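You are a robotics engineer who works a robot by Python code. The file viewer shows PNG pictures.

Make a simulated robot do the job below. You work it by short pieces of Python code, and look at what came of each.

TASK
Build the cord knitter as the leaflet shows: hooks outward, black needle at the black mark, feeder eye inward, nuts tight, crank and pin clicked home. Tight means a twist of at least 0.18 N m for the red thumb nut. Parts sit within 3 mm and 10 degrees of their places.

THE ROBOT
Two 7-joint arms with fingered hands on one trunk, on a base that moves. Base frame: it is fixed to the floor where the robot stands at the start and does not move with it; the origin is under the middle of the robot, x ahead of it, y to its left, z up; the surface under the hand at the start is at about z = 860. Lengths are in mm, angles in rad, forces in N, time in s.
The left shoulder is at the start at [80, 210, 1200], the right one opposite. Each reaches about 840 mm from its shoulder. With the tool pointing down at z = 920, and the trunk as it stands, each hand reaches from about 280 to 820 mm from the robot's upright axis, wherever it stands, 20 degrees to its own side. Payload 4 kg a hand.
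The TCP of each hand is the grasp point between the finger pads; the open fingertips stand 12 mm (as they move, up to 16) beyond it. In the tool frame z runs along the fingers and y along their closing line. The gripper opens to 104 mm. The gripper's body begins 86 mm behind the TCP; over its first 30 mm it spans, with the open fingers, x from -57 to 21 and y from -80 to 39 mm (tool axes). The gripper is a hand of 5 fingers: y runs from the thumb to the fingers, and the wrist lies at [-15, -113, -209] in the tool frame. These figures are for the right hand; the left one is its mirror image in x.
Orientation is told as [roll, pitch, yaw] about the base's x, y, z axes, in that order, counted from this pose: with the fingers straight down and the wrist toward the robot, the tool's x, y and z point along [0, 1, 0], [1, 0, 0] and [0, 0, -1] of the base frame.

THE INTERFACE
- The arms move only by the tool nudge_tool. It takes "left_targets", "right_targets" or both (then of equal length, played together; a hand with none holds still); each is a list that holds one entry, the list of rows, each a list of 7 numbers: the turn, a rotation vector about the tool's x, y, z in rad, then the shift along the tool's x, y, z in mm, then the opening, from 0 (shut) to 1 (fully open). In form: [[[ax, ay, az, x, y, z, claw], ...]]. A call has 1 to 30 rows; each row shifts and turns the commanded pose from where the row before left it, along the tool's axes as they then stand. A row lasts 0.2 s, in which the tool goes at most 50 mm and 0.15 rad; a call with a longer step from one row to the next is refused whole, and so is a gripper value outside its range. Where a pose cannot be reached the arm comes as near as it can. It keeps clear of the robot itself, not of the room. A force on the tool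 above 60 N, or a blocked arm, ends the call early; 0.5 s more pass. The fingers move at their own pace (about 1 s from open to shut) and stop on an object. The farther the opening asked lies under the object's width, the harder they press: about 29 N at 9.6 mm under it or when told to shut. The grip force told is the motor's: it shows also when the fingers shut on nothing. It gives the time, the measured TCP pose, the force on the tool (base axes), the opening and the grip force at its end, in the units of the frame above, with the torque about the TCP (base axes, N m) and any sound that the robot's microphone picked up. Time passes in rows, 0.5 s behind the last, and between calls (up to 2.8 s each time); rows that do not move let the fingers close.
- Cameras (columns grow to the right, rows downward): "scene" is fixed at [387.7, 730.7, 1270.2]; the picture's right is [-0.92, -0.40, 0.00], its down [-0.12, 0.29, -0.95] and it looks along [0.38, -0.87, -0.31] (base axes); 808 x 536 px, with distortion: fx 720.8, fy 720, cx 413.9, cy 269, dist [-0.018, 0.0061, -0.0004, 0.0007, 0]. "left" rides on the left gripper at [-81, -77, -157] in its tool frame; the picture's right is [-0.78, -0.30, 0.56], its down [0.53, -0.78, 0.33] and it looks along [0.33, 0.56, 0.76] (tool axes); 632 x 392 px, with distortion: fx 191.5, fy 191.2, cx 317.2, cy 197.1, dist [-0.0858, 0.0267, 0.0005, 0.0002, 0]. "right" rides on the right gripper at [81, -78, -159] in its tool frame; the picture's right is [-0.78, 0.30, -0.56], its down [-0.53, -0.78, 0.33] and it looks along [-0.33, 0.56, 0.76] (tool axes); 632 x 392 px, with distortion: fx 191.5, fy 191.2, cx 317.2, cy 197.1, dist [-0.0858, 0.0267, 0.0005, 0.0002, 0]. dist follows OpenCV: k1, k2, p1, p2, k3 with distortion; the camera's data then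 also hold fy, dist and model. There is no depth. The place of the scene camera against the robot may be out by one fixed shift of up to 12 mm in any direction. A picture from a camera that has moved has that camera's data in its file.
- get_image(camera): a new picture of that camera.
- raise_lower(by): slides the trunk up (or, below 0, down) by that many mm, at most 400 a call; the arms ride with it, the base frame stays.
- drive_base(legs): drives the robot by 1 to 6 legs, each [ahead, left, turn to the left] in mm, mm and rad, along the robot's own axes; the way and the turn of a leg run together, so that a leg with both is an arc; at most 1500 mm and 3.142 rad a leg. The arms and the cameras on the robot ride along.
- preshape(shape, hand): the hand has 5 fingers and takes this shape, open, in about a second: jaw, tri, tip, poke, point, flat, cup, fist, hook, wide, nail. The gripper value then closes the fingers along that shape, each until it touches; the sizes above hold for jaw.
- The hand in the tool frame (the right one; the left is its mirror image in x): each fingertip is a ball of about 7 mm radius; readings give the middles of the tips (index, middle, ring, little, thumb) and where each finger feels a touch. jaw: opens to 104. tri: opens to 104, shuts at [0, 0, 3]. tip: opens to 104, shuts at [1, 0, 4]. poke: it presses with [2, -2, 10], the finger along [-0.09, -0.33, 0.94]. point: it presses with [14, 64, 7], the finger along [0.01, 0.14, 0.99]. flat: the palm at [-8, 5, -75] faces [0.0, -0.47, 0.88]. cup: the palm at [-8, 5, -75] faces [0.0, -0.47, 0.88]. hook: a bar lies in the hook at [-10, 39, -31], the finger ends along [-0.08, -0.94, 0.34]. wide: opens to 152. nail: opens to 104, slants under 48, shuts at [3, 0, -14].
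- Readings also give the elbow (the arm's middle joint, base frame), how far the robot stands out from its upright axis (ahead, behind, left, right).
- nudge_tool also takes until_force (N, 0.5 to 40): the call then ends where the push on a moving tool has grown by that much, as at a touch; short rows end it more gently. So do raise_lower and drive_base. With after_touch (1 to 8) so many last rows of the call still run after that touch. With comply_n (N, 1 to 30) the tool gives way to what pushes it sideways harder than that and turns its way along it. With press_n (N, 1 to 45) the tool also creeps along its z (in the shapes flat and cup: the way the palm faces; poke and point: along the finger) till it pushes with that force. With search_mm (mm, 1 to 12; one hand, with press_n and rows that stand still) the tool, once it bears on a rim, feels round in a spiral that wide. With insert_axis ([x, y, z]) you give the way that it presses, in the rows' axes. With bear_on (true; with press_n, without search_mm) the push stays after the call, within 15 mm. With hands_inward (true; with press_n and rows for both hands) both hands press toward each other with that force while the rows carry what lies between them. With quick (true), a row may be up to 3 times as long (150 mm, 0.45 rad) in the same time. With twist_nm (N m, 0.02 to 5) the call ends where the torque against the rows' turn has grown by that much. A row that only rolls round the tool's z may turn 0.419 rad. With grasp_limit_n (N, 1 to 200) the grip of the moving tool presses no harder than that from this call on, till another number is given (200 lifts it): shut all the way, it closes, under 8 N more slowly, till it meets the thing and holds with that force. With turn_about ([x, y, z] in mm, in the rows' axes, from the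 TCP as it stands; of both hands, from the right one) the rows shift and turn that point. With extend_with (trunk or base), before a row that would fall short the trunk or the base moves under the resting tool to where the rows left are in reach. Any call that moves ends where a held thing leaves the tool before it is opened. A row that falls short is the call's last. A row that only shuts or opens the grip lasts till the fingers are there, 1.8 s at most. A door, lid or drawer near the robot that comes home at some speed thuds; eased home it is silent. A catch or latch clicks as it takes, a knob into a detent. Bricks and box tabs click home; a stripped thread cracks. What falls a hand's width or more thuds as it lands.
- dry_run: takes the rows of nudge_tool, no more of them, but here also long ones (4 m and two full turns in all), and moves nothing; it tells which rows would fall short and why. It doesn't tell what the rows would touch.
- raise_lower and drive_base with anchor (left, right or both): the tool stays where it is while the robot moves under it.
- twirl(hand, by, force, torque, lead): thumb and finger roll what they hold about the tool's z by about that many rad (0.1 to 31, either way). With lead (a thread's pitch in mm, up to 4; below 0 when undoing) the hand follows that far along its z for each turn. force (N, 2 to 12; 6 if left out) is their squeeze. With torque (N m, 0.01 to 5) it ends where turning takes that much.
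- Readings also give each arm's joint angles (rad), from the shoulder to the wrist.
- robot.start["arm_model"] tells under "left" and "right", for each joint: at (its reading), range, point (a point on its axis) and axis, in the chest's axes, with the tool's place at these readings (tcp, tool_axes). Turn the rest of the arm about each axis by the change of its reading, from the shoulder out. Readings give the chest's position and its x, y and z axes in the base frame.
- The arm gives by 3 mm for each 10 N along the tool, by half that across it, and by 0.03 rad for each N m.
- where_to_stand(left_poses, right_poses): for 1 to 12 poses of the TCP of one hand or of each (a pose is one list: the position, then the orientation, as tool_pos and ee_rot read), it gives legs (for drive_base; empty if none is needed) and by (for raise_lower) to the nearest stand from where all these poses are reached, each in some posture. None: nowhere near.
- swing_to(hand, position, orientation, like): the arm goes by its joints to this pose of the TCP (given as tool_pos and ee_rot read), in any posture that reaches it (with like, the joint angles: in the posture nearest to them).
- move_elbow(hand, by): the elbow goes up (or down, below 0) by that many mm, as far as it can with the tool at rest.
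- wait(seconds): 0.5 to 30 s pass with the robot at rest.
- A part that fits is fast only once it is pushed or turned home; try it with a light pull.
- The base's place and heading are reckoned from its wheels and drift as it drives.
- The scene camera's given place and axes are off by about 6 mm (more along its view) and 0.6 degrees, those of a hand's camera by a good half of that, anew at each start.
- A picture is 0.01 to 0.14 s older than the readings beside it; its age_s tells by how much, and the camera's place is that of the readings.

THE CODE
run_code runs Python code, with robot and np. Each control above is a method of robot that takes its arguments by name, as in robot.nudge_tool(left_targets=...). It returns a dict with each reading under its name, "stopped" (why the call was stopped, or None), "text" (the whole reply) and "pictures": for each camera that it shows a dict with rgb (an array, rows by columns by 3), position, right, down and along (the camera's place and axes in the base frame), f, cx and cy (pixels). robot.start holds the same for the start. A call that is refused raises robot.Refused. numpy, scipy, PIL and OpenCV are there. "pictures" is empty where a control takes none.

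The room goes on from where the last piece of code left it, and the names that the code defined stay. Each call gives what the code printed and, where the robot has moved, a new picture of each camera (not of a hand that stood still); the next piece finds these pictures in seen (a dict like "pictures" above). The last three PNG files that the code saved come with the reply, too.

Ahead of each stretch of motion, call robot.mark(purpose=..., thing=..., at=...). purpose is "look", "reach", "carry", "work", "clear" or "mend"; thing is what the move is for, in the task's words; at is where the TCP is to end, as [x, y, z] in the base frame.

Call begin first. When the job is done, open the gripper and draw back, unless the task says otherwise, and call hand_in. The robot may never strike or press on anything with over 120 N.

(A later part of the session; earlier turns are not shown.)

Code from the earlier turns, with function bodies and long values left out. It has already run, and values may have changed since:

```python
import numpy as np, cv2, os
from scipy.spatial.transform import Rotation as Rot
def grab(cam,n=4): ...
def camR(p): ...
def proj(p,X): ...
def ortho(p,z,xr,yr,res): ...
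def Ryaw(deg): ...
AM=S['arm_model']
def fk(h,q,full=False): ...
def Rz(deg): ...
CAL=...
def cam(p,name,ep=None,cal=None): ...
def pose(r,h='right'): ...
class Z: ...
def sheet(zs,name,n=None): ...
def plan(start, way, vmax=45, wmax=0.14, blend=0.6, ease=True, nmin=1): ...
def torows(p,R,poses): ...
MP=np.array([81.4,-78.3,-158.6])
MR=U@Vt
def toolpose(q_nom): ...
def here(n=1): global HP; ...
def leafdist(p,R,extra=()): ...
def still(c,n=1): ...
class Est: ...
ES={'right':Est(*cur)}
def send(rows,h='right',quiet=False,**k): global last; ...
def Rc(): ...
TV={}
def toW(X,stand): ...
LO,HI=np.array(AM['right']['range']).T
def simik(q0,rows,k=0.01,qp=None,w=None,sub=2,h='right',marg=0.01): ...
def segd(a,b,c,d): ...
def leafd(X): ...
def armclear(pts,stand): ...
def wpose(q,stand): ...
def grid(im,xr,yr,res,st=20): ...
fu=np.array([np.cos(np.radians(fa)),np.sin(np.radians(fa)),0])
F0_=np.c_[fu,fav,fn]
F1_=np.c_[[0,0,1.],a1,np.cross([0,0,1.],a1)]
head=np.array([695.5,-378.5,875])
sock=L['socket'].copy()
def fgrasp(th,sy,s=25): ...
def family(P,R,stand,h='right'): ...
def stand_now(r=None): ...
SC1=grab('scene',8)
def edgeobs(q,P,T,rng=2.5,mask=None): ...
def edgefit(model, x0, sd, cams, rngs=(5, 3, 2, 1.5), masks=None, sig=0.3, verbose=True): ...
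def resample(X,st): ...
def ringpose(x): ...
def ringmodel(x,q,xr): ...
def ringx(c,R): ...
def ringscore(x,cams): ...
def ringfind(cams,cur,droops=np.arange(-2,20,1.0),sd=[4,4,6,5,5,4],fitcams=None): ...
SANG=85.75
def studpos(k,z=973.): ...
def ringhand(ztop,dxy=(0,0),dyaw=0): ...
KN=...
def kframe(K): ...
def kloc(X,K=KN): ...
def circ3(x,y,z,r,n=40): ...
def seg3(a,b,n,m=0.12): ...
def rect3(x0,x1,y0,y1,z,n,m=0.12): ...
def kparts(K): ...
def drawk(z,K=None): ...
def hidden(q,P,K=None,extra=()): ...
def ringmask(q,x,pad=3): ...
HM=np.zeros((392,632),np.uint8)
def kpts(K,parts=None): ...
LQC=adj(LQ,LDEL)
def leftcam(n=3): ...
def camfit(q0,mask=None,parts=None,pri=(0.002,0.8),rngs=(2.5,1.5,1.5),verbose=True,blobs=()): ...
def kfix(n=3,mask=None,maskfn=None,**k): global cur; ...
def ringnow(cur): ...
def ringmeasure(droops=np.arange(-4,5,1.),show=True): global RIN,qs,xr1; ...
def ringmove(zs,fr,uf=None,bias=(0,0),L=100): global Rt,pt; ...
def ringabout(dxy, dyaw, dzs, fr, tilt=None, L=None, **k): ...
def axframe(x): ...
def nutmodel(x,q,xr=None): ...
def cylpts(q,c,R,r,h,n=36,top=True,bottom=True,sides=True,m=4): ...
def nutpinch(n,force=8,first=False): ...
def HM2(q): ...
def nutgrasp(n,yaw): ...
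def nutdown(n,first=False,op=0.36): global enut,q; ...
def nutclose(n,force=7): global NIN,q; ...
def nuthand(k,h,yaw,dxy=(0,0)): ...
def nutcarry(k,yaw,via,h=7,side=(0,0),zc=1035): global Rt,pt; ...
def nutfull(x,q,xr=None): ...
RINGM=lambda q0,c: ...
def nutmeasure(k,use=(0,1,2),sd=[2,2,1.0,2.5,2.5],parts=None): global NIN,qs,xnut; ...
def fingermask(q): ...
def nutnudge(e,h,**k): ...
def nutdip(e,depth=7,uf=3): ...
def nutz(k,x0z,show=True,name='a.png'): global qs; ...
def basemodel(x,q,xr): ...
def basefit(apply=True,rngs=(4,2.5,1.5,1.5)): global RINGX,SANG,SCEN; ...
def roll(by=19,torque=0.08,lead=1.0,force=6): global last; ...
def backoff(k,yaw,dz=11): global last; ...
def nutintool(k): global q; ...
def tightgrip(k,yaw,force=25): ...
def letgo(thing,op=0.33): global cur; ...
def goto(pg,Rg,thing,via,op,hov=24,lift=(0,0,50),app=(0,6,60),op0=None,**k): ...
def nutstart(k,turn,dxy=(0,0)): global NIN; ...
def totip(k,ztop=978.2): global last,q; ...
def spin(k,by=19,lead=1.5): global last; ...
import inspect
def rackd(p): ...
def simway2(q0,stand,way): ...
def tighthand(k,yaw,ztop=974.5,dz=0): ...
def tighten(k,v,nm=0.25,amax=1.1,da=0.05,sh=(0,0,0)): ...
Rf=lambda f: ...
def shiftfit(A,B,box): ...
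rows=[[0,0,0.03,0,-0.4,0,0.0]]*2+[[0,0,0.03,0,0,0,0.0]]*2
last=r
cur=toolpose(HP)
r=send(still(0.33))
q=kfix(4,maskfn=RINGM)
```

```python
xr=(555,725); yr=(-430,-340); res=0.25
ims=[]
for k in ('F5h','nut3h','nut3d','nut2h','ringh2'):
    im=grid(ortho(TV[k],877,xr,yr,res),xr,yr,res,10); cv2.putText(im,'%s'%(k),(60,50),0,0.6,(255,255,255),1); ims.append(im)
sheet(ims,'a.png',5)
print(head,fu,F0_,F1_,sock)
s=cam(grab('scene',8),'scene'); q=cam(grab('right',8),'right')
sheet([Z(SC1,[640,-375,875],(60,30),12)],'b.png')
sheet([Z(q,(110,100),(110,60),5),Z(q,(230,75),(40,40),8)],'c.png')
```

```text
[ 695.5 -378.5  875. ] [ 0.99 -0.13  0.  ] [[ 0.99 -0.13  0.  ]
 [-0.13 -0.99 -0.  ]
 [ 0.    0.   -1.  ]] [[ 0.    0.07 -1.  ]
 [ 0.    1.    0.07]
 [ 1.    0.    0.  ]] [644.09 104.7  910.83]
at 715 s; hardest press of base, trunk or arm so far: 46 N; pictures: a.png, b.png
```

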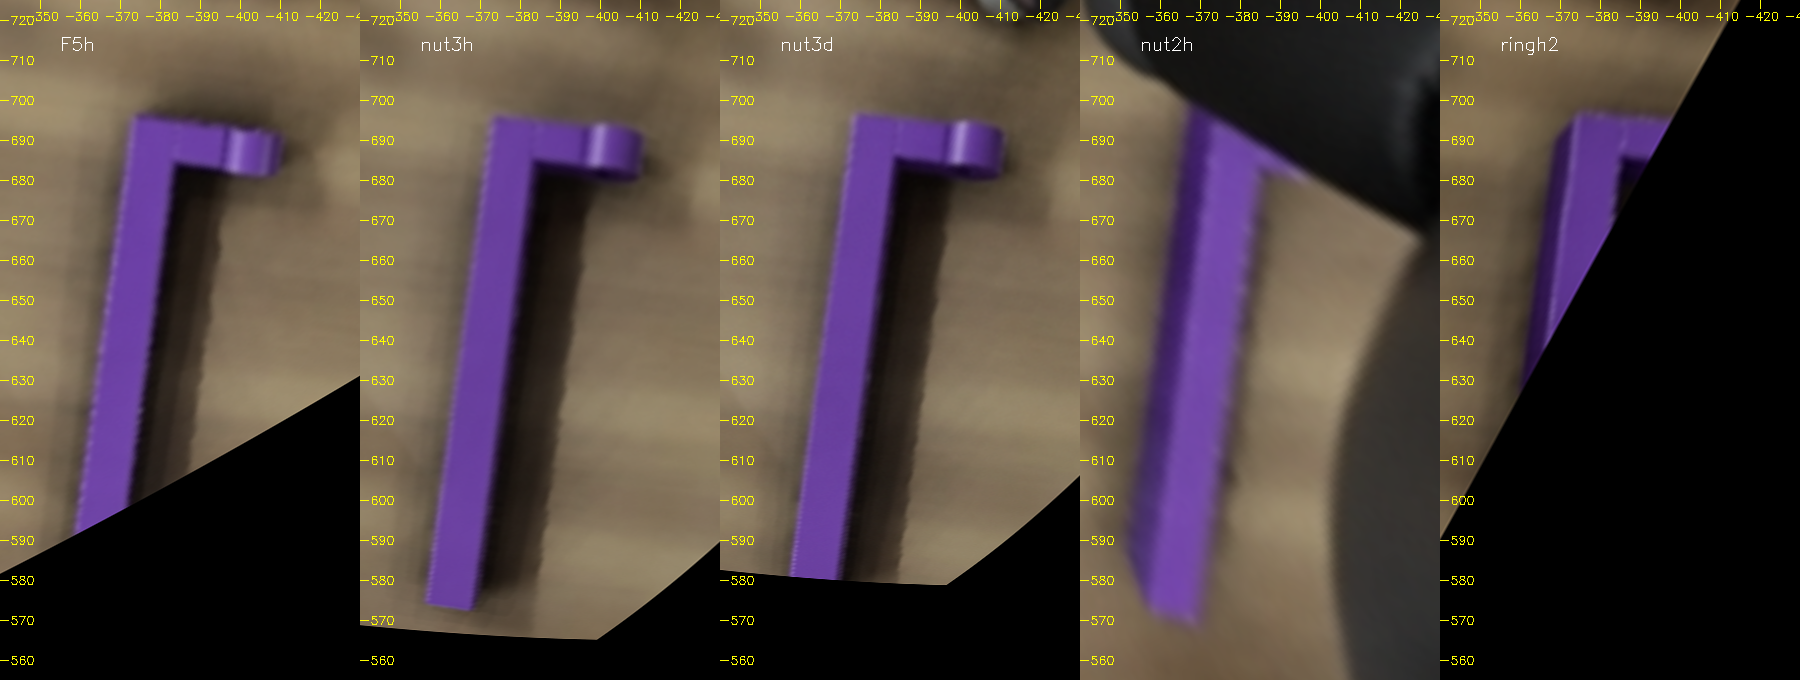

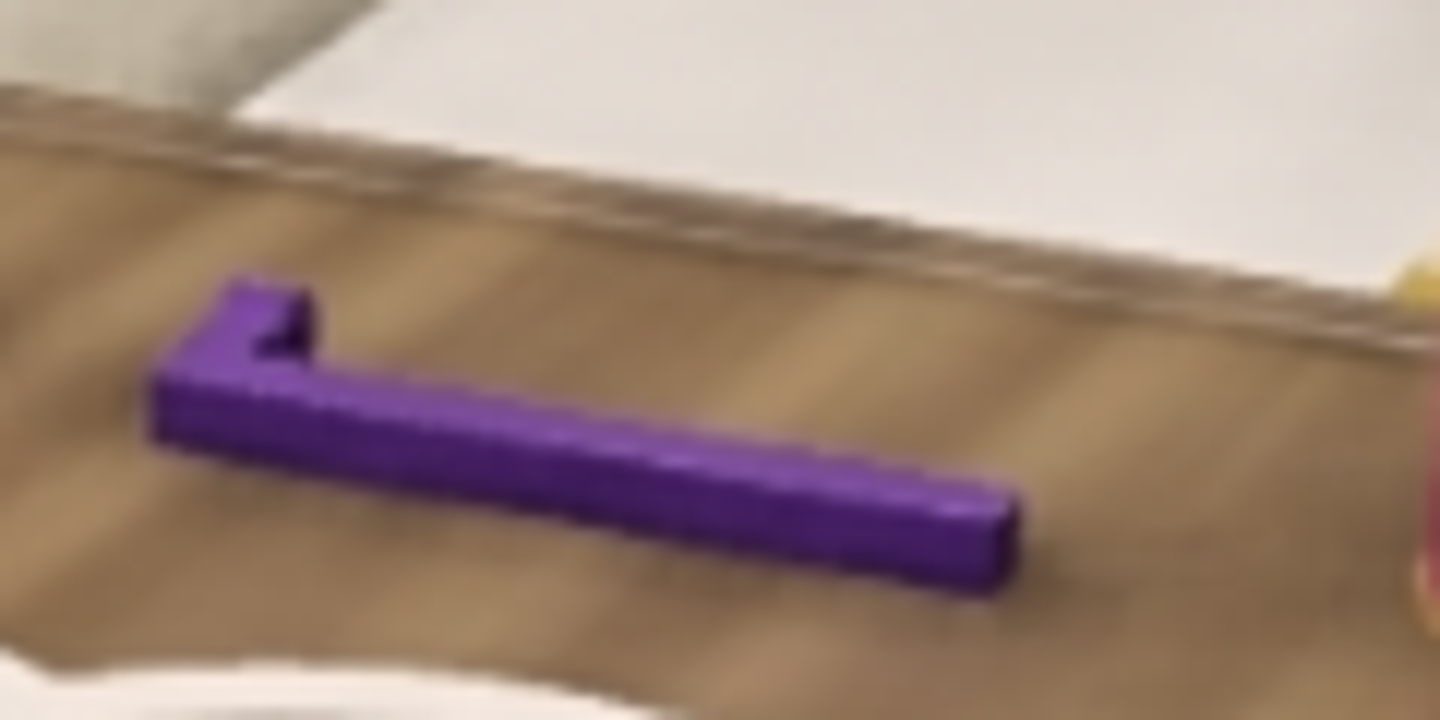

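```python
def boxsil(v,lo,hi,st=4.0,inner=False):
    # v: camera in the box's frame; silhouette points and CCW tangents
    lo=np.array(lo,float); hi=np.array(hi,float); out=[]
    front={(a,s):(v[a]>hi[a] if s>0 else v[a]<lo[a]) for a in range(3) for s in(1,-1)}
    for (a,s),fr in front.items():
        if not fr: continue
        for b in range(3):
            if b==a: continue
            for s2 in(1,-1):
                if front[(b,s2)] and not(inner and a<b): continue
                out.append((a,s,b,s2))
    return out
def boxpts(edges,lo,hi,ns):
    P=[];T=[]; lo=np.array(lo,float); hi=np.array(hi,float)
    for (a,s,b,s2) in edges:
        c=3-a-b; n=ns[c]; X=np.zeros((n,3)); X[:,a]=hi[a] if s>0 else lo[a]; X[:,b]=hi[b] if s2>0 else lo[b]; X[:,c]=lo[c]+(hi[c]-lo[c])*(np.arange(n)+1)/(n+1)
        P.append(X); T.append(np.tile(np.cross(np.eye(3)[a]*s,np.eye(3)[b]*s2),(n,1)))
    return np.vstack(P),np.vstack(T)
def corners(lo,hi): return np.array([[x,y,z] for x in(lo[0],hi[0]) for y in(lo[1],hi[1]) for z in(lo[2],hi[2])],float)
FD=dict(w=11.,L=123.,wa=10.,ta=10.,xe=25.,re=6.5,te=12.,z0=0.); FK=['w','L','wa','ta','xe','re','te','z0']
def fparts(D):
    w=D['w']/2; return [((-w,-w,-D['L']),(w,w,0)),((w,-D['wa']/2,-D['ta']),(D['xe']-D['re']*0.6,D['wa']/2,0))]
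def fframe(x,R0): return np.array(x[:3]),Rot.from_rotvec(np.radians(x[3:6])).as_matrix()@R0
_FS={}
def mkfeeder(R0,zmin=-1e9,wz=None):
    def model(x,q,xr=None):
        xr=x if xr is None else xr
        def get(x): return fframe(x,R0)+((dict(zip(FK,x[6:])) if len(x)>6 else FD),)
        key=(id(q),tuple(np.round(xr,6)),id(R0),zmin,wz)
        def pts(x,E):
            c,R,D=get(x); B=fparts(D); a=boxpts(E[0],*B[0],(3,3,30)); b=boxpts(E[1],*B[1],(4,2,2)); cy=cylpts(q,c+R@[D['xe'],0,D['z0']],R,D['re'],D['te'],16,True,False,True,3); cb=cylpts(q,c+R@[D['xe'],0,D['z0']-D['te']],R,D['re'],0,16,True,False,False)
            return np.vstack([c+a[0]@R.T,c+b[0]@R.T,cy[0],cb[0]]),np.vstack([a[1]@R.T,b[1]@R.T,cy[1],-cb[1]]),np.r_[np.zeros(len(a[0])),np.ones(len(b[0])),np.full(len(cy[0])+len(cb[0]),2)]
        if key not in _FS:
            if len(_FS)>50: _FS.clear()
            c,R,D=get(xr); v=R.T@(q['position']-c); B=fparts(D); E=[boxsil(v,*b) for b in B]; P,T,part=pts(xr,E); U=proj(q,P)
            t=np.linspace(0,2*np.pi,24); ring=np.c_[D['xe']+D['re']*np.cos(t),D['re']*np.sin(t),0*t+D['z0']]
            hulls=[cv2.convexHull(proj(q,c+X@R.T).astype('f4')) for X in (corners(*B[0]),corners(*B[1]),np.vstack([ring,ring-[0,0,D['te']]]))]
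            keep=np.array([all(cv2.pointPolygonTest(h,(float(u[0]),float(u[1])),True)<(0.15 if j==k else -0.7) for j,h in enumerate(hulls)) for u,k in zip(U,part)])
            keep&=((P-c)@R[:,2]>zmin)
            if wz is not None: keep&=P[:,2]>wz
            # make every tangent run the same way round the outline
            U2=proj(q,P+0.1*T); sg=np.ones(len(P))
            for i in np.where(part==2)[0]:
                d=U2[i]-U[i]; m=hulls[2].reshape(-1,2).mean(0); o=U[i]-m; sg[i]=-np.sign(o[0]*d[1]-o[1]*d[0])
            _FS[key]=(E,keep,sg)
        E,keep,sg=_FS[key]; P,T,part=pts(x,E); return P[keep],(T*sg[:,None])[keep]
    return model
a=np.radians(-7.3); e1=np.array([np.cos(a),np.sin(a),0]); e2=np.array([np.sin(a),-np.cos(a),0]); RF0=np.c_[e2,np.cross(e1,e2),e1]
fm=mkfeeder(RF0); sc_=cam(grab('scene',10),'scene'); 
cams=[TV['F5h'],TV['nut3h'],TV['nut3d'],TV['nut2h'],SC1]
x0=np.r_[695.5,-378.5,872.3,0,0,0,[FD[k] for k in FK]]
XF=edgefit(fm,x0,[3,3,1,5,1,2,1,3,2,2,2,2,2,1],cams,rngs=(3,2,1.5,1.2),masks=[HM,HM,HM,HM,None])
sheet([Z(q_,XF[:3]-RF0[:,2]*45,(75,75),6).dot(fm(XF,q_)[0],(0,255,0),1) for q_ in (cams[1],cams[4])],'a.png')
sheet([Z(q_,XF[:3]+RF0[:,0]*15,(26,26),12).dot(fm(XF,q_)[0],(0,255,0),1) for q_ in (cams[0],cams[1],cams[4])],'b.png')
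```

```text
fit [ 694.95 -378.51  874.06    2.1    -0.42   -0.51   11.37  121.92   11.04    9.48   22.91    7.4    10.14    0.32] bloom [ 0.07 -0.17  0.15  0.01 -0.1 ] med res [(0.07, 51), (0.06, 56), (0.1, 45), (0.06, 63), (0.17, 33)]
at 715 s; hardest press of base, trunk or arm so far: 46 N; pictures: a.png, b.png
```

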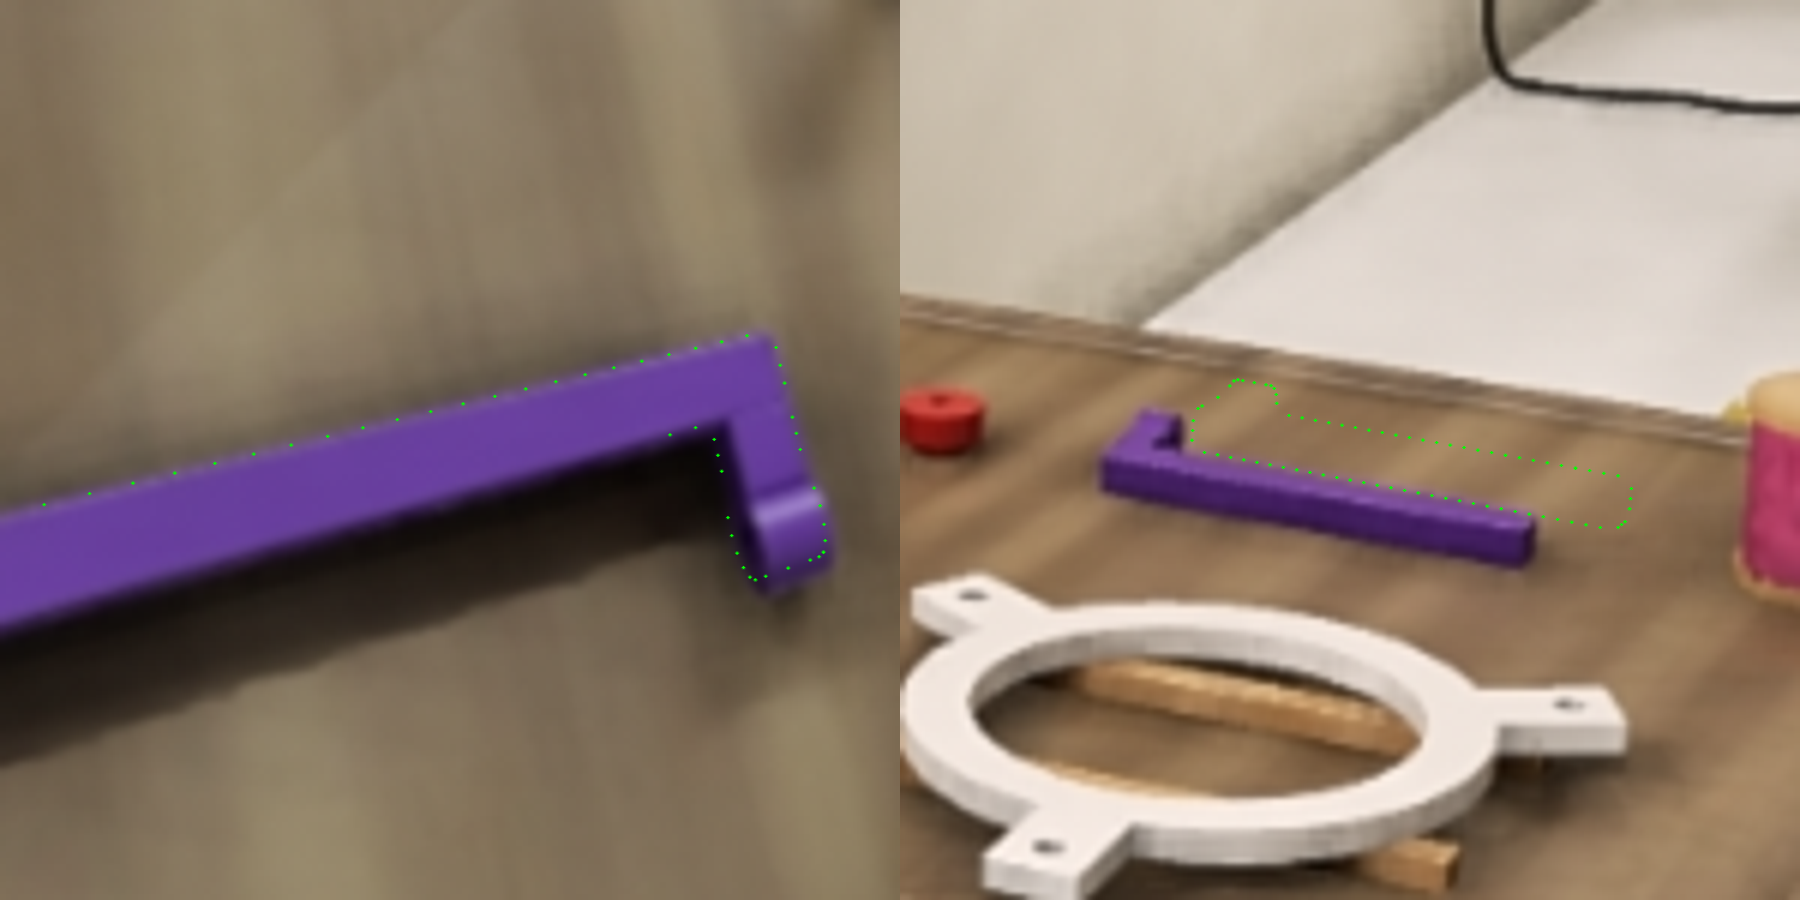

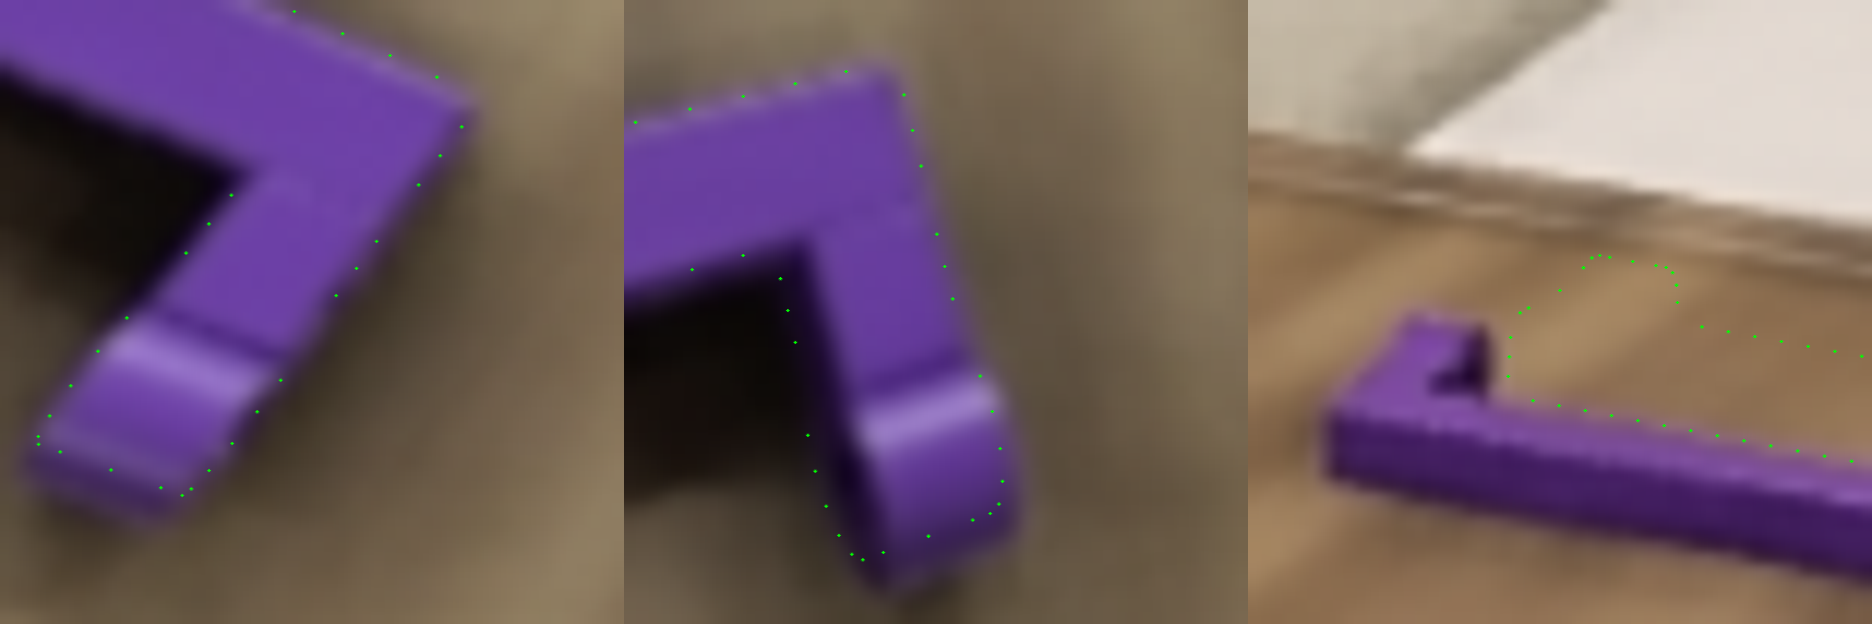

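```python
src=inspect.getsource(mkfeeder).replace("<(0.15 if j==k else -0.7)","<((0.3 if k==2 else 99) if j==k else -0.7)")
exec(src)
fm=mkfeeder(RF0); SC1c=cam(SC1,'scene')
cams=[TV['F5h'],TV['nut3h'],TV['nut3d'],TV['nut2h'],SC1c]
x0=np.r_[695.,-378.5,873.5,2,0,-0.5,11.,122,10.5,10,25.5,7.2,10.5,0.]
XF=edgefit(fm,x0,[3,3,1,5,1,2,1,3,2,2,1,2,2,1],cams,rngs=(2,1.5,1.2),masks=[HM,HM,HM,HM,None])
sheet([Z(q_,XF[:3]-RF0[:,2]*45,(75,75),6).dot(fm(XF,q_)[0],(0,255,0),1) for q_ in (cams[1],cams[4])],'a.png')
sheet([Z(q_,XF[:3]+RF0[:,0]*15,(26,26),12).dot(fm(XF,q_)[0],(0,255,0),1) for q_ in (cams[0],cams[1],cams[4])],'b.png')
```

```text
fit [ 694.65 -378.7   873.71    0.95   -0.35   -0.55   11.72  121.77   12.37    8.96   23.8     8.86    9.67    0.58] bloom [-0.11  0.03  0.11  0.11 -0.18] med res [(0.08, 72), (0.15, 86), (0.14, 76), (0.07, 63), (0.11, 78)]
at 715 s; hardest press of base, trunk or arm so far: 46 N; pictures: a.png, b.png
```

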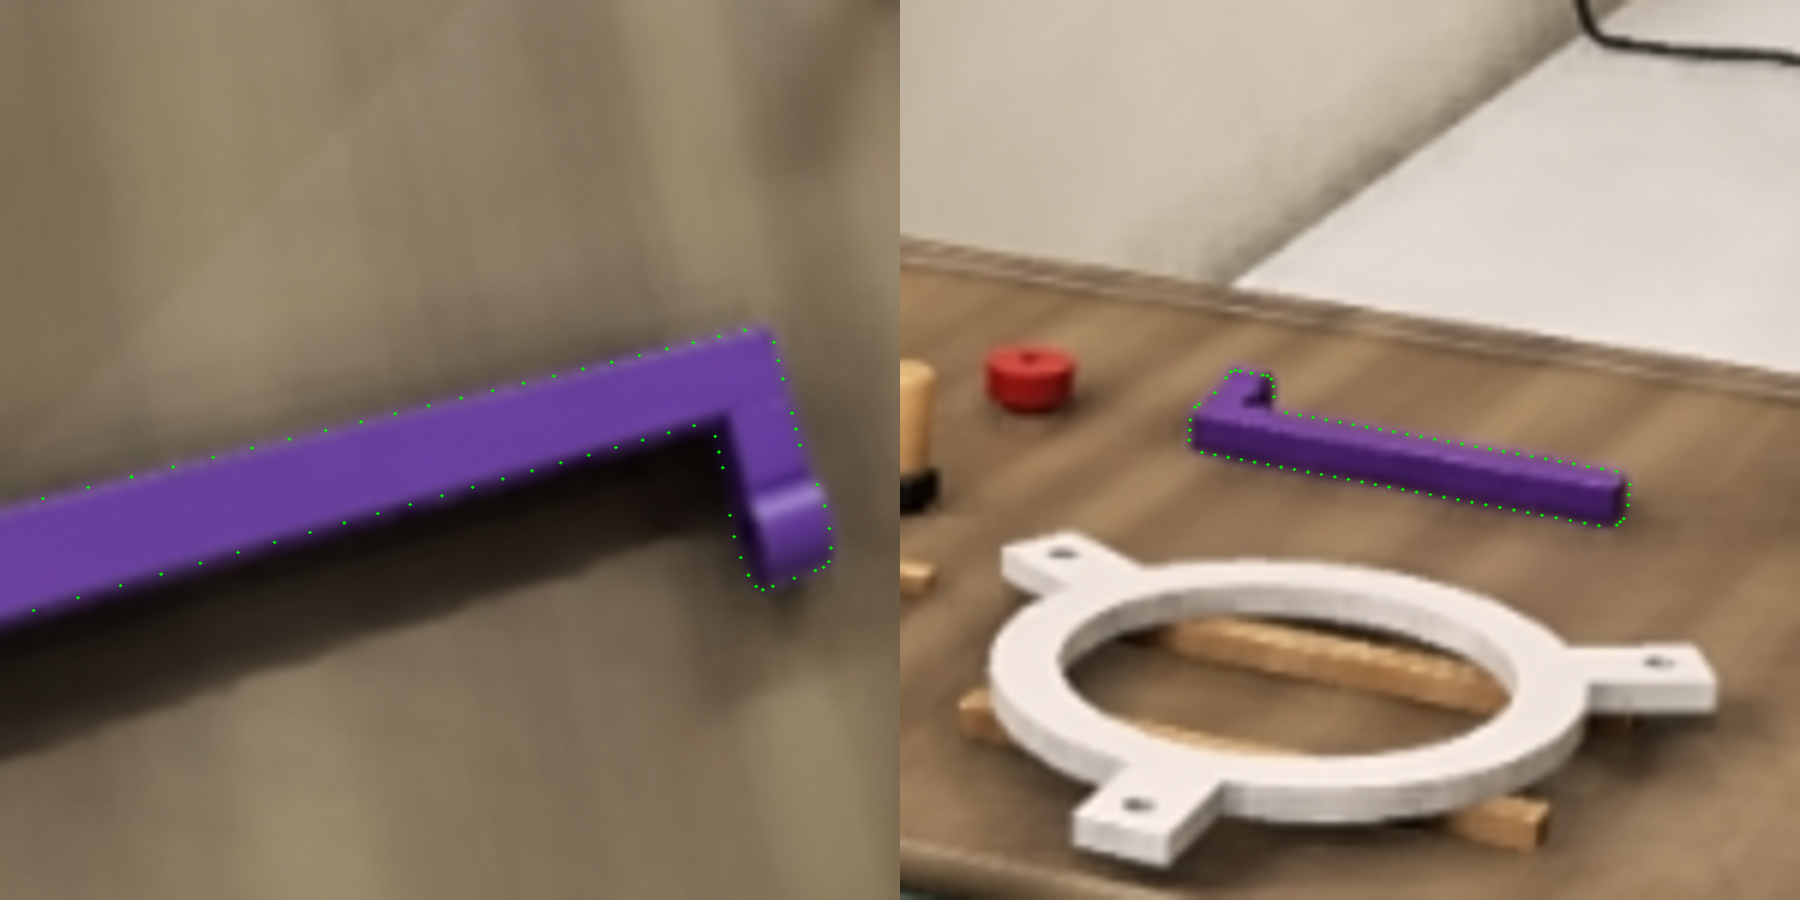

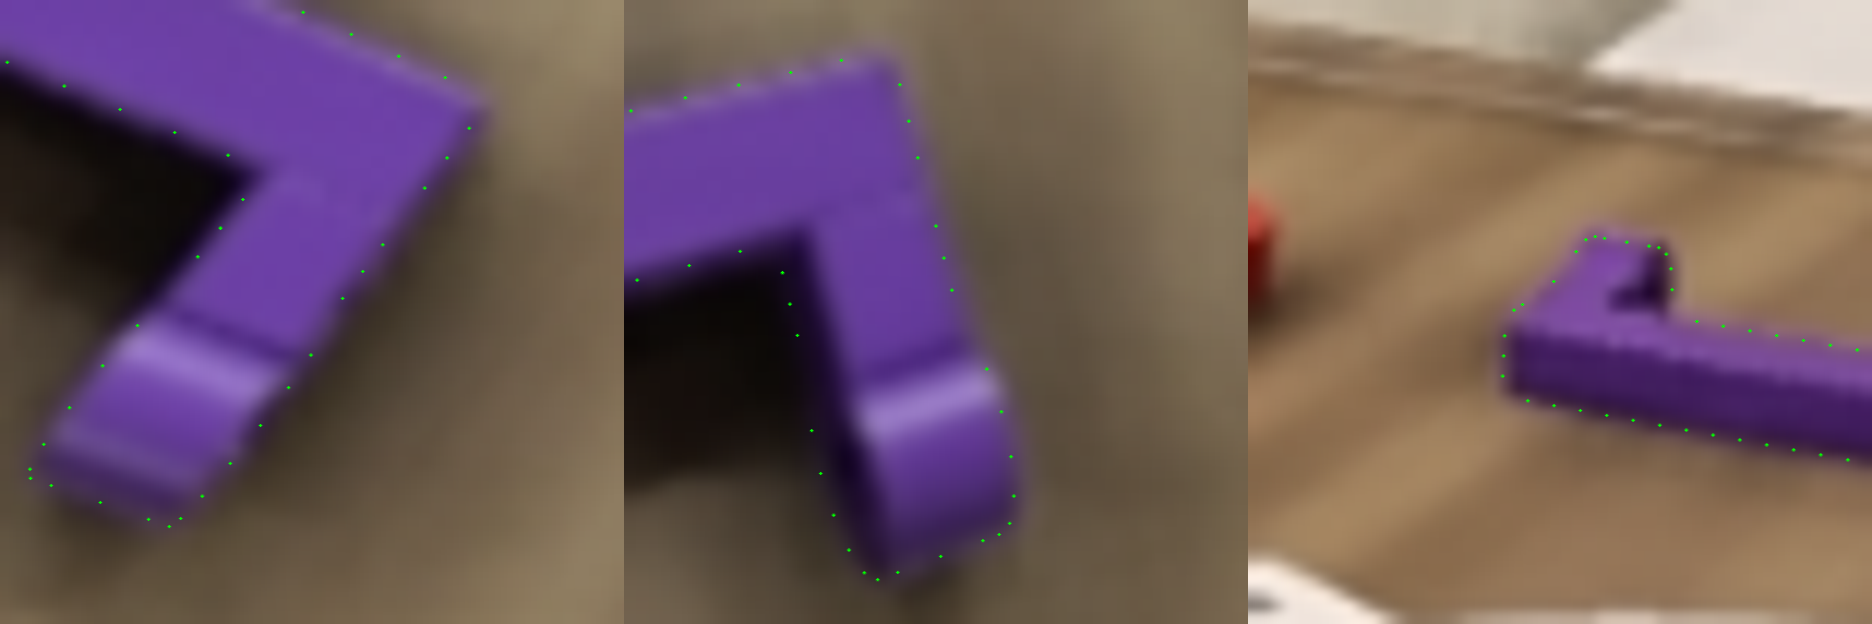

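```python
for k_,v_ in zip(FK,XF[6:]): FD[k_]=float(v_)
FD.update(wa=11.7,ta=9.5,te=9.8,z0=0.2)
print({k:(v if not isinstance(v,dict) else list(v)[:3]) for k,v in CAL.items()}); print(KN)
```

```text
{'scene': array([ 0.01,  0.01,  0.  ,  2.46, -0.95,  2.9 ]), 'left': array([ -0.  ,   0.  ,   0.  ,  -1.06,   1.88, -10.25]), 'right': array([-0.  ,  0.  , -0.01,  3.86,  1.64,  2.91]), 'ep': [0], 'cyl': array([650.75, 192.09, 952.53, 175.85,  45.03]), 'L': ['F5top', 'blacktop', 'c1'], 'dv': ['l0', 'r0', 'r1']}
{'cx': np.float64(650.1116364515669), 'cy': np.float64(189.09537667654237), 'ang': np.float64(84.96506236512474), 'zp': 882.2502095394145, 'u0': -190.19483429655037, 'u1': 110.19544329266537, 'v0': -105.18373112794872, 'v1': 104.79074900765917, 'sx': -87.85934634467472, 'sy': -0.033528161748351826, 'sz': 910.1133633771617, 'so': 11.181853066729165, 'si': 6.060976594206302, 'bx': -144.23793993684222, 'by': 49.640757058862405, 'bz': 909.5019748758266, 'br': 23.012341646354034, 'px': -157.87859091006595, 'py': -70.03063417003803, 'pr': 4.3591807455827905, 'zt': 952.4980550024919, 'rp': 8.88283770831417}
at 715 s; hardest press of base, trunk or arm so far: 46 N; pictures: none, as the robot has not moved
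```

```python
o,Rk=kframe(KN); SK=o+Rk@[KN['sx'],KN['sy'],0]; SK[2]=KN['sz']; print(SK,o,Rk)
lp=grab('left',8); l=dict(LQC); l.pop('_g',None); l['rgb']=lp['rgb']
print('nominal',lp['position'],'LQC',LQC['position'],'diff in cam axes',camR(lp)@(LQC['position']-lp['position']),np.degrees(Rot.from_matrix(camR(lp)@camR(LQC).T).as_rotvec()),CAL['left'],CAL['right'])
pl,Rl=pose(last,'left'); print(Rl.T@(lp['position']-pl),(camR(lp)@Rl).round(3),MP,MR)
z=Z(l,(316,196),(316,196),2).dot(SK[None],(255,0,0),2)
for i in range(5): X=pl+Rl@np.array(last['left_fingertips'][i]); u=proj(lp,X)[0]; cv2.circle(z.im,tuple((2*u+1).astype(int)),4,(0,0,255),1)
sheet([z],'a.png')
zs=[Z(TV[k],SK,(22,22),14) for k in ('ringover','s11')]+[Z(l,SK,(22,22),14)]
sheet(zs,'b.png')
```

```text
[642.43 101.57 910.11] [650.11 189.1    0.  ] [[ 0.09 -1.    0.  ]
 [ 1.    0.09  0.  ]
 [ 0.    0.    1.  ]]
nominal [ 438.5  271.1 1470.5] LQC [ 437.06  262.19 1476.73] diff in cam axes [  2.15   1.94 -10.58] [-0.21 -0.04  0.13] [ -0.     0.     0.    -1.06   1.88 -10.25] [-0.    0.   -0.01  3.86  1.64  2.91]
[ -79.39  -76.57 -157.35] [[-0.78 -0.3   0.56]
 [ 0.54 -0.78  0.33]
 [ 0.33  0.56  0.76]] [  81.4  -78.3 -158.6] [[-0.78  0.3  -0.56]
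 [-0.53 -0.78  0.33]
 [-0.33  0.56  0.76]]
at 715 s; hardest press of base, trunk or arm so far: 46 N; pictures: a.png, b.png
```

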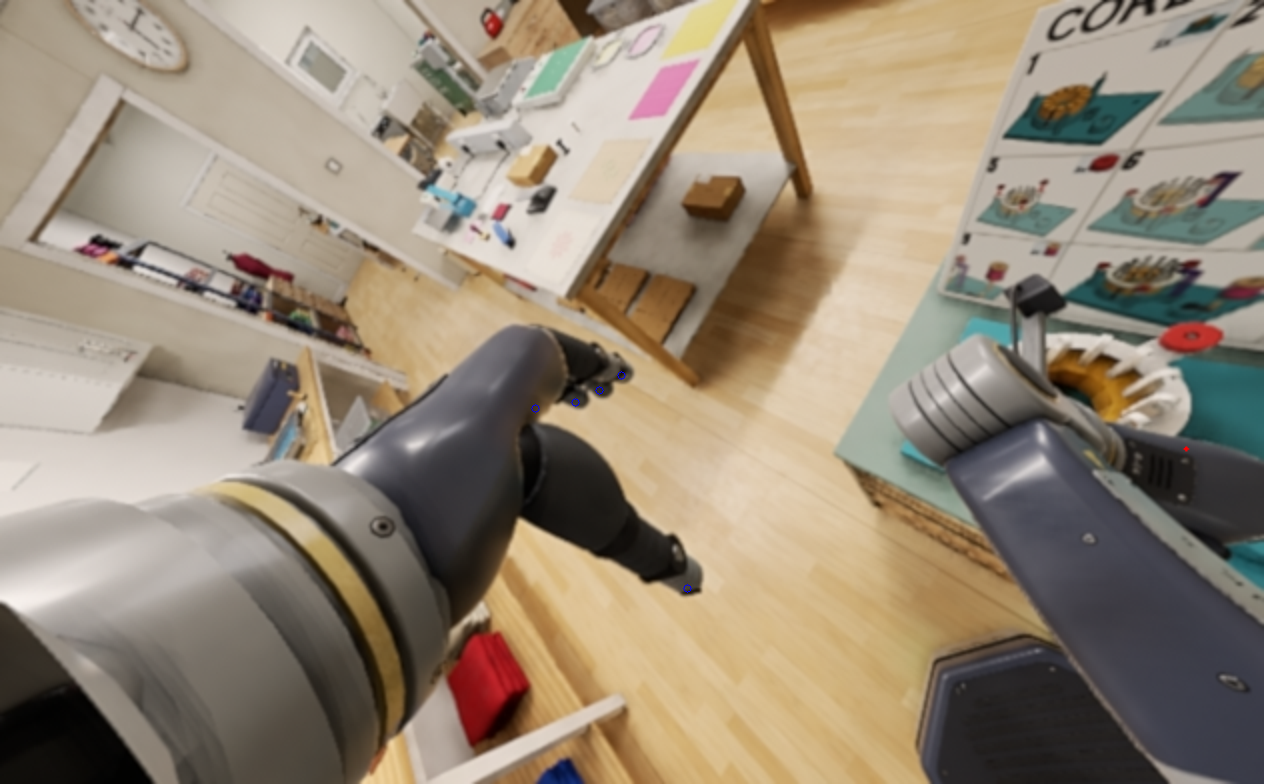

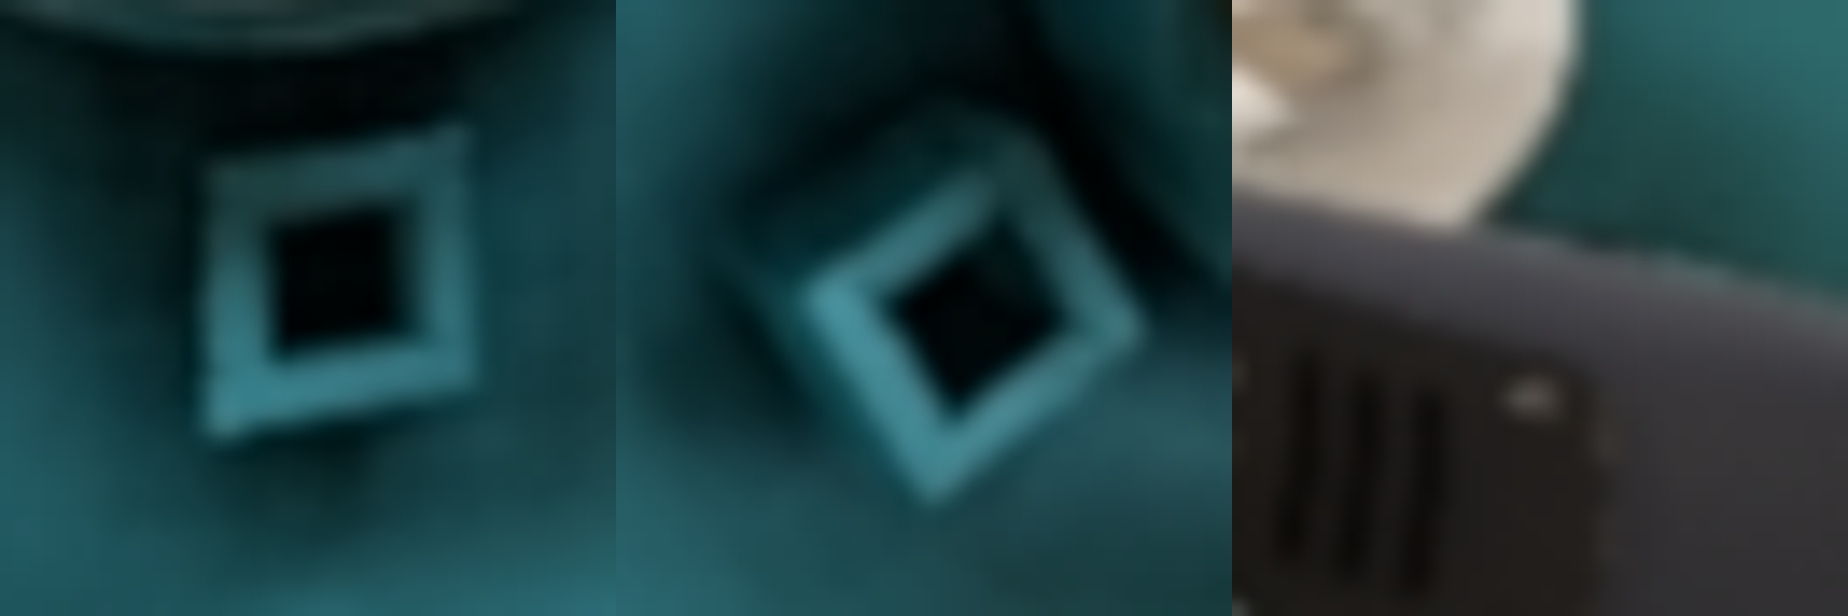

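```python
def simrows(q0,rows,stand,h='right'):
    lo,hi=np.array(AM[h]['range']).T
    o=simik(q0,rows,0,qp=np.zeros(7),sub=1,h=h); cl=[armclear(x[1],stand) for x in o]; m={k:min(c[k] for c in cl) for k in cl[0]}; k=min(m,key=m.get)
    return dict(q=o[-1][0],err=max(x[2] for x in o),clear=m[k],what=k,elbow=toW(o[-1][1][3],stand),lim=min((np.minimum(x[0]-lo,hi-x[0])).min() for x in o),all=o)
def wpose(q,stand,h='right'):
    p,Q=fk(h,q); return toW(p,stand),Rz(stand[2])@Q
def simway(q0,stand,way,verbose=True,name='',h='right',trace=False):
    p,R=wpose(q0,stand,h); poses=plan((p,R,0),[(np.array(a,float),b,0) for a,b in way],vmax=40,wmax=0.14,blend=0,ease=False); o=simrows(q0,torows(p,R,poses),stand,h)
    if verbose: print('%-12s n %d err %.1f clear %.0f %-8s lim %.2f elbow %s q %s'%(name,len(poses),o['err'],o['clear'],o['what'],o['lim'],o['elbow'].round(),o['q'].round(2)))
    if trace:
        for x,ps in zip(o['all'],poses): print('   ',ps[0].round(),x[0].round(2),toW(x[1][3],stand).round(),round(x[2],1))
    return o['q']
def armcheck(rows,minarm=25,h='right'):
    o=simrows(last[h+'_joint angles'],rows,stand_now(),h); print('arm: err %.1f clear %.0f (%s) lim %.2f elbow %s q %s'%(o['err'],o['clear'],o['what'],o['lim'],o['elbow'].round(),o['q'].round(2)))
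    return o['clear']>=minarm
def armdist(qr,ql,stand):
    def caps(h,q):
        P,Q,pts,_=fk(h,q,True); W=toW(pts,stand); P=toW(P,stand); Q=Rz(stand[2])@Q; m=1 if h=='right' else -1
        return [(W[2],W[3],52),(W[3],W[3],72),(W[3],W[4],58),(W[4],W[5],48),(W[5],W[5],62),(W[5],P+Q@[-15*m,-10,-110],45),(P+Q@[0,-78,-159],P+Q@[81*m,-78,-159],25)]
    return min(segd(a,b,c,d)-r1-r2 for a,b,r1 in caps('right',qr) for c,d,r2 in caps('left',ql))
HF,RF=fframe(XF,RF0); e1=RF[:,2].copy(); e1[2]=0; e1/=np.linalg.norm(e1); fy=np.degrees(np.arctan2(e1[1],e1[0]))-90; print(HF,fy)
Rg=Ryaw(fy); sg=76; pg=HF-sg*e1; pg[2]=879.8; print(pg)
st=stand_now(); q0=last['right_joint angles']; ql0=last['left_joint angles']
qp_=simway(q0,st,[((571,152,1010),Ryaw(-82)),((600,-150,1000),Ryaw(-90)),(pg+[0,0,60],Rg),(pg,Rg)],name='pick',trace=True)
def Fup(al): a=np.radians(al); e2=np.array([np.cos(a),np.sin(a),0]); e1=np.array([0,0,1.]); return np.c_[e2,np.cross(e1,e2),e1]
RT=lambda F:np.c_[F[:,2],F[:,0],F[:,1]]; LT=lambda F:np.c_[F[:,0],-F[:,1],-F[:,2]]
for Hh in ((600,0,1100),(560,20,1100)):
  for al in (-20,10,40,70):
    F=Fup(al); Hh=np.array(Hh,float); pr=Hh-sg*F[:,2]-6*F[:,1]; pl=Hh-8*F[:,2]
    qr=simway(qp_,st,[(pg+[0,0,80],Rg),(pr,RT(F))],name='R %d'%al); ql=simway(ql0,st,[(pl+[0,0,50],LT(F)),(pl,LT(F))],name='  L',h='left'); print('      arms apart %.0f'%armdist(qr,ql,st))
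ql2=simway(ql,st,[(SK+[0,0,135],LT(Fup(SANG))),(SK+[0,0,86],LT(Fup(SANG)))],name='L insert',h='left')
```

```text
[ 694.65 -378.7   873.71] -97.85011797512034
[ 619.36 -368.32  879.8 ]
pick         n 16 err 0.0 clear 95 table    lim 0.10 elbow [ 381.  -72. 1068.] q [-0.47  0.46  1.98  1.77 -1.01 -1.29  1.17]
    [ 572.  143. 1010.] [-0.79  1.19  1.35  0.99 -1.68 -1.91  2.12] [ 313.   58. 1220.] 0.0
    [ 576.  104. 1008.] [-0.85  1.14  1.37  1.18 -1.68 -1.89  2.01] [ 298.   47. 1206.] 0.0
    [ 579.   65. 1007.] [-0.9   1.09  1.4   1.34 -1.67 -1.87  1.91] [ 288.   37. 1193.] 0.0
    [ 583.   27. 1006.] [-0.93  1.04  1.43  1.48 -1.66 -1.85  1.81] [ 281.   28. 1181.] 0.0
    [ 587.  -12. 1005.] [-0.95  1.    1.47  1.61 -1.64 -1.82  1.72] [ 279.   19. 1169.] 0.0
    [ 590.  -50. 1003.] [-0.96  0.95  1.51  1.73 -1.62 -1.79  1.63] [ 279.   11. 1159.] 0.0
    [ 594.  -89. 1002.] [-0.96  0.91  1.56  1.83 -1.58 -1.76  1.54] [ 282.    5. 1149.] 0.0
    [ 598. -127. 1001.] [-0.93  0.86  1.61  1.91 -1.54 -1.72  1.45] [ 290.   -0. 1140.] 0.0
    [ 601. -165.  996.] [-0.89  0.82  1.67  1.98 -1.48 -1.68  1.37] [ 300.   -6. 1130.] 0.0
    [ 605. -203.  985.] [-0.85  0.76  1.74  2.01 -1.41 -1.63  1.3 ] [ 312.  -12. 1119.] 0.0
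    [ 608. -240.  975.] [-0.78  0.71  1.8   2.03 -1.32 -1.58  1.23] [ 328.  -20. 1109.] 0.0
    [ 611. -277.  965.] [-0.69  0.65  1.84  2.02 -1.24 -1.53  1.17] [ 347.  -30. 1098.] 0.0
    [ 615. -314.  955.] [-0.57  0.58  1.86  2.   -1.15 -1.49  1.1 ] [ 367.  -43. 1086.] 0.0
    [ 618. -352.  944.] [-0.44  0.51  1.84  1.95 -1.07 -1.46  1.05] [ 386.  -61. 1075.] 0.0
    [ 619. -368.  919.] [-0.41  0.47  1.88  1.88 -1.02 -1.39  1.08] [ 389.  -71. 1070.] 0.0
    [ 619. -368.  880.] [-0.47  0.46  1.98  1.77 -1.01 -1.29  1.17] [ 381.  -72. 1068.] 0.0
R -20        n 17 err 515.4 clear 105 table    lim 0.01 elbow [ 316.  -56. 1084.] q [-0.93  0.54  2.56  2.21  1.24 -1.72 -0.1 ]
  L          n 22 err 16.6 clear 193 needles  lim 0.01 elbow [ 332.   88. 1301.] q [-0.81  1.5  -0.87  0.04  1.46 -1.77 -1.96]
      arms apart 94
R 10         n 19 err 60.3 clear 57 table    lim 0.01 elbow [ 370.   -1. 1122.] q [-0.61  0.73  2.56  1.73  0.93 -2.   -0.49]
  L          n 18 err 0.0 clear 188 needles  lim 0.10 elbow [ 302.  149. 1245.] q [-0.58  1.31 -0.83  0.57  1.43 -1.54 -1.29]
      arms apart 61
R 40         n 21 err 0.0 clear 57 table    lim 0.01 elbow [ 361. -166. 1037.] q [-0.52  0.14  1.71  1.43  1.38 -1.85 -0.17]
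  L          n 15 err 0.0 clear 199 needles  lim 0.10 elbow [ 267.  182. 1205.] q [-0.43  1.17 -0.9   1.01  1.22 -1.32 -0.61]
      arms apart 142
R 70         n 24 err 35.9 clear 54 leaflet  lim 0.01 elbow [ 633.  -72. 1275.] q [ 0.47  1.32  2.56  1.05 -1.39 -2.   -1.28]
  L          n 13 err 0.0 clear 219 needles  lim 0.09 elbow [ 254.  191. 1194.] q [-0.38  1.12 -1.01  1.25  0.87 -1.26  0.11]
      arms apart 5
R -20        n 17 err 290.7 clear 91 table    lim 0.01 elbow [ 134. -137. 1170.] q [-1.86  0.94  2.56  1.81  2.28 -0.52 -1.31]
  L          n 22 err 0.0 clear 185 needles  lim 0.10 elbow [ 314.  134. 1270.] q [-0.65  1.4  -0.89  0.36  1.5  -1.83 -1.82]
      arms apart 91
R 10         n 19 err 162.1 clear 63 table    lim 0.01 elbow [ 358.    7. 1130.] q [-0.67  0.77  2.56  1.76  0.89 -2.   -0.51]
  L          n 18 err 0.0 clear 190 needles  lim 0.10 elbow [ 271.  185. 1216.] q [-0.42  1.21 -0.86  0.86  1.43 -1.59 -1.19]
      arms apart 65
R 40         n 21 err 3.8 clear 57 table    lim 0.01 elbow [ 331. -117. 1052.] q [-0.91  0.32  2.21  1.54  1.23 -1.94 -0.22]
  L          n 15 err 0.0 clear 206 needles  lim 0.10 elbow [ 236.  206. 1185.] q [-0.29  1.09 -0.92  1.22  1.21 -1.38 -0.57]
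      arms apart 142
R 70         n 24 err 36.4 clear 63 leaflet  lim 0.01 elbow [ 614.  -40. 1280.] q [ 0.34  1.33  2.56  1.2  -1.34 -2.   -1.37]
  L          n 12 err 0.0 clear 226 needles  lim 0.09 elbow [ 223.  212. 1176.] q [-0.24  1.05 -1.03  1.44  0.86 -1.32  0.12]
      arms apart 7
L insert     n 5 err 0.0 clear 92 needles  lim 0.74 elbow [ 239.  190. 1171.] q [-0.35  1.03 -1.01  0.93  0.76 -0.99  0.09]
at 715 s; hardest press of base, trunk or arm so far: 46 N; pictures: none, as the robot has not moved
```

```python
def Fv(al,el):
    a=np.radians(al); e=np.radians(el); e2=np.array([np.cos(a),np.sin(a),0]); l=np.array([-np.sin(a),np.cos(a),0]); e1=l*np.cos(e)+np.array([0,0,1.])*np.sin(e); return np.c_[e2,np.cross(e1,e2),e1]
print(LO,HI,np.array(AM['left']['range']).T)
for Hh in ((600,20,1090),):
  for al in (0,20,40):
   for el in (45,60,72):
    F=Fv(al,el); Hh=np.array(Hh,float); pr=Hh-sg*F[:,2]-6*F[:,1]; pl=Hh-8*F[:,2]
    qr=simway(qp_,st,[(pg+[0,0,70],Rg),(pr,RT(F))],name='R %d %d'%(al,el)); ql=simway(ql0,st,[(pl+50*F[:,2],LT(F)),(pl,LT(F))],name='  L',h='left'); print('      arms apart %.0f'%armdist(qr,ql,st))
```

```text
[-1.87 -1.15 -2.57  0.03 -2.86 -2.01 -3.  ] [1.87 2.16 2.57 2.57 2.86 2.01 3.  ] [[-1.87 -1.15 -2.57  0.03 -2.86 -2.01 -3.  ]
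 [ 1.87  2.16  2.57  2.57  2.86  2.01  3.  ]]
R 0 45       n 15 err 0.0 clear 106 table    lim 0.01 elbow [ 253.  -10. 1150.] q [-1.13  0.86  2.5   2.36  0.49 -1.45 -0.41]
  L          n 20 err 34.3 clear 83 needles  lim 0.01 elbow [ 300.  132. 1224.] q [-0.58  1.26  0.    0.04  1.33 -1.8  -1.9 ]
      arms apart 23
R 0 60       n 16 err 148.9 clear 106 table    lim 0.01 elbow [ 446.   61. 1236.] q [-0.34  1.18  2.56  2.18  0.34 -1.94 -1.01]
  L          n 20 err 15.9 clear 109 needles  lim 0.01 elbow [ 308.  138. 1251.] q [-0.61  1.35 -0.6   0.04  1.71 -1.73 -1.87]
      arms apart -26
R 0 72       n 17 err 266.6 clear 106 table    lim 0.01 elbow [ 287.  -97. 1071.] q [-1.21  0.45  2.56  2.01  1.34 -1.31 -0.08]
  L          n 20 err 4.1 clear 132 needles  lim 0.01 elbow [ 316.  128. 1270.] q [-0.66  1.41 -0.69  0.04  1.61 -1.69 -1.82]
      arms apart 135
R 20 45      n 18 err 0.0 clear 106 table    lim 0.13 elbow [ 316. -110. 1058.] q [-1.02  0.37  2.21  2.16  0.67 -1.71 -0.22]
  L          n 18 err 0.0 clear 80 needles  lim 0.13 elbow [ 245.  168. 1160.] q [-0.41  1.01 -0.55  0.53  1.9  -1.46 -1.64]
      arms apart 142
R 20 60      n 18 err 0.0 clear 106 table    lim 0.02 elbow [ 317.  -87. 1067.] q [-0.96  0.43  2.32  1.99  0.85 -1.75 -0.29]
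  L          n 17 err 0.0 clear 114 needles  lim 0.13 elbow [ 249.  177. 1173.] q [-0.4   1.06 -0.64  0.68  1.7  -1.41 -1.44]
      arms apart 142
R 20 72      n 19 err 0.0 clear 106 table    lim 0.02 elbow [ 345.  -42. 1088.] q [-0.73  0.57  2.31  1.84  0.85 -1.88 -0.41]
  L          n 17 err 0.0 clear 140 needles  lim 0.12 elbow [ 260.  179. 1191.] q [-0.41  1.12 -0.72  0.73  1.56 -1.41 -1.3 ]
      arms apart 114
R 40 45      n 20 err 0.1 clear 80 table    lim 0.10 elbow [ 395. -145. 1042.] q [-0.1   0.25  1.2   1.89  0.78 -1.91 -0.27]
  L          n 15 err 0.0 clear 110 needles  lim 0.13 elbow [ 173.  175. 1104.] q [-0.2   0.75 -0.71  1.07  1.81 -1.01 -1.36]
      arms apart 142
R 40 60      n 20 err 0.0 clear 80 table    lim 0.10 elbow [ 386. -141. 1042.] q [-0.22  0.25  1.41  1.73  0.95 -1.9  -0.26]
  L          n 15 err 0.0 clear 137 needles  lim 0.12 elbow [ 194.  190. 1128.] q [-0.22  0.86 -0.78  1.12  1.53 -1.06 -1.05]
      arms apart 142
R 40 72      n 20 err 0.0 clear 90 table    lim 0.02 elbow [ 389. -109. 1052.] q [-0.32  0.35  1.65  1.59  0.95 -1.98 -0.31]
  L          n 15 err 0.0 clear 157 needles  lim 0.12 elbow [ 218.  196. 1154.] q [-0.27  0.97 -0.82  1.11  1.37 -1.15 -0.85]
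      arms apart 142
at 715 s; hardest press of base, trunk or arm so far: 46 N; pictures: none, as the robot has not moved
```

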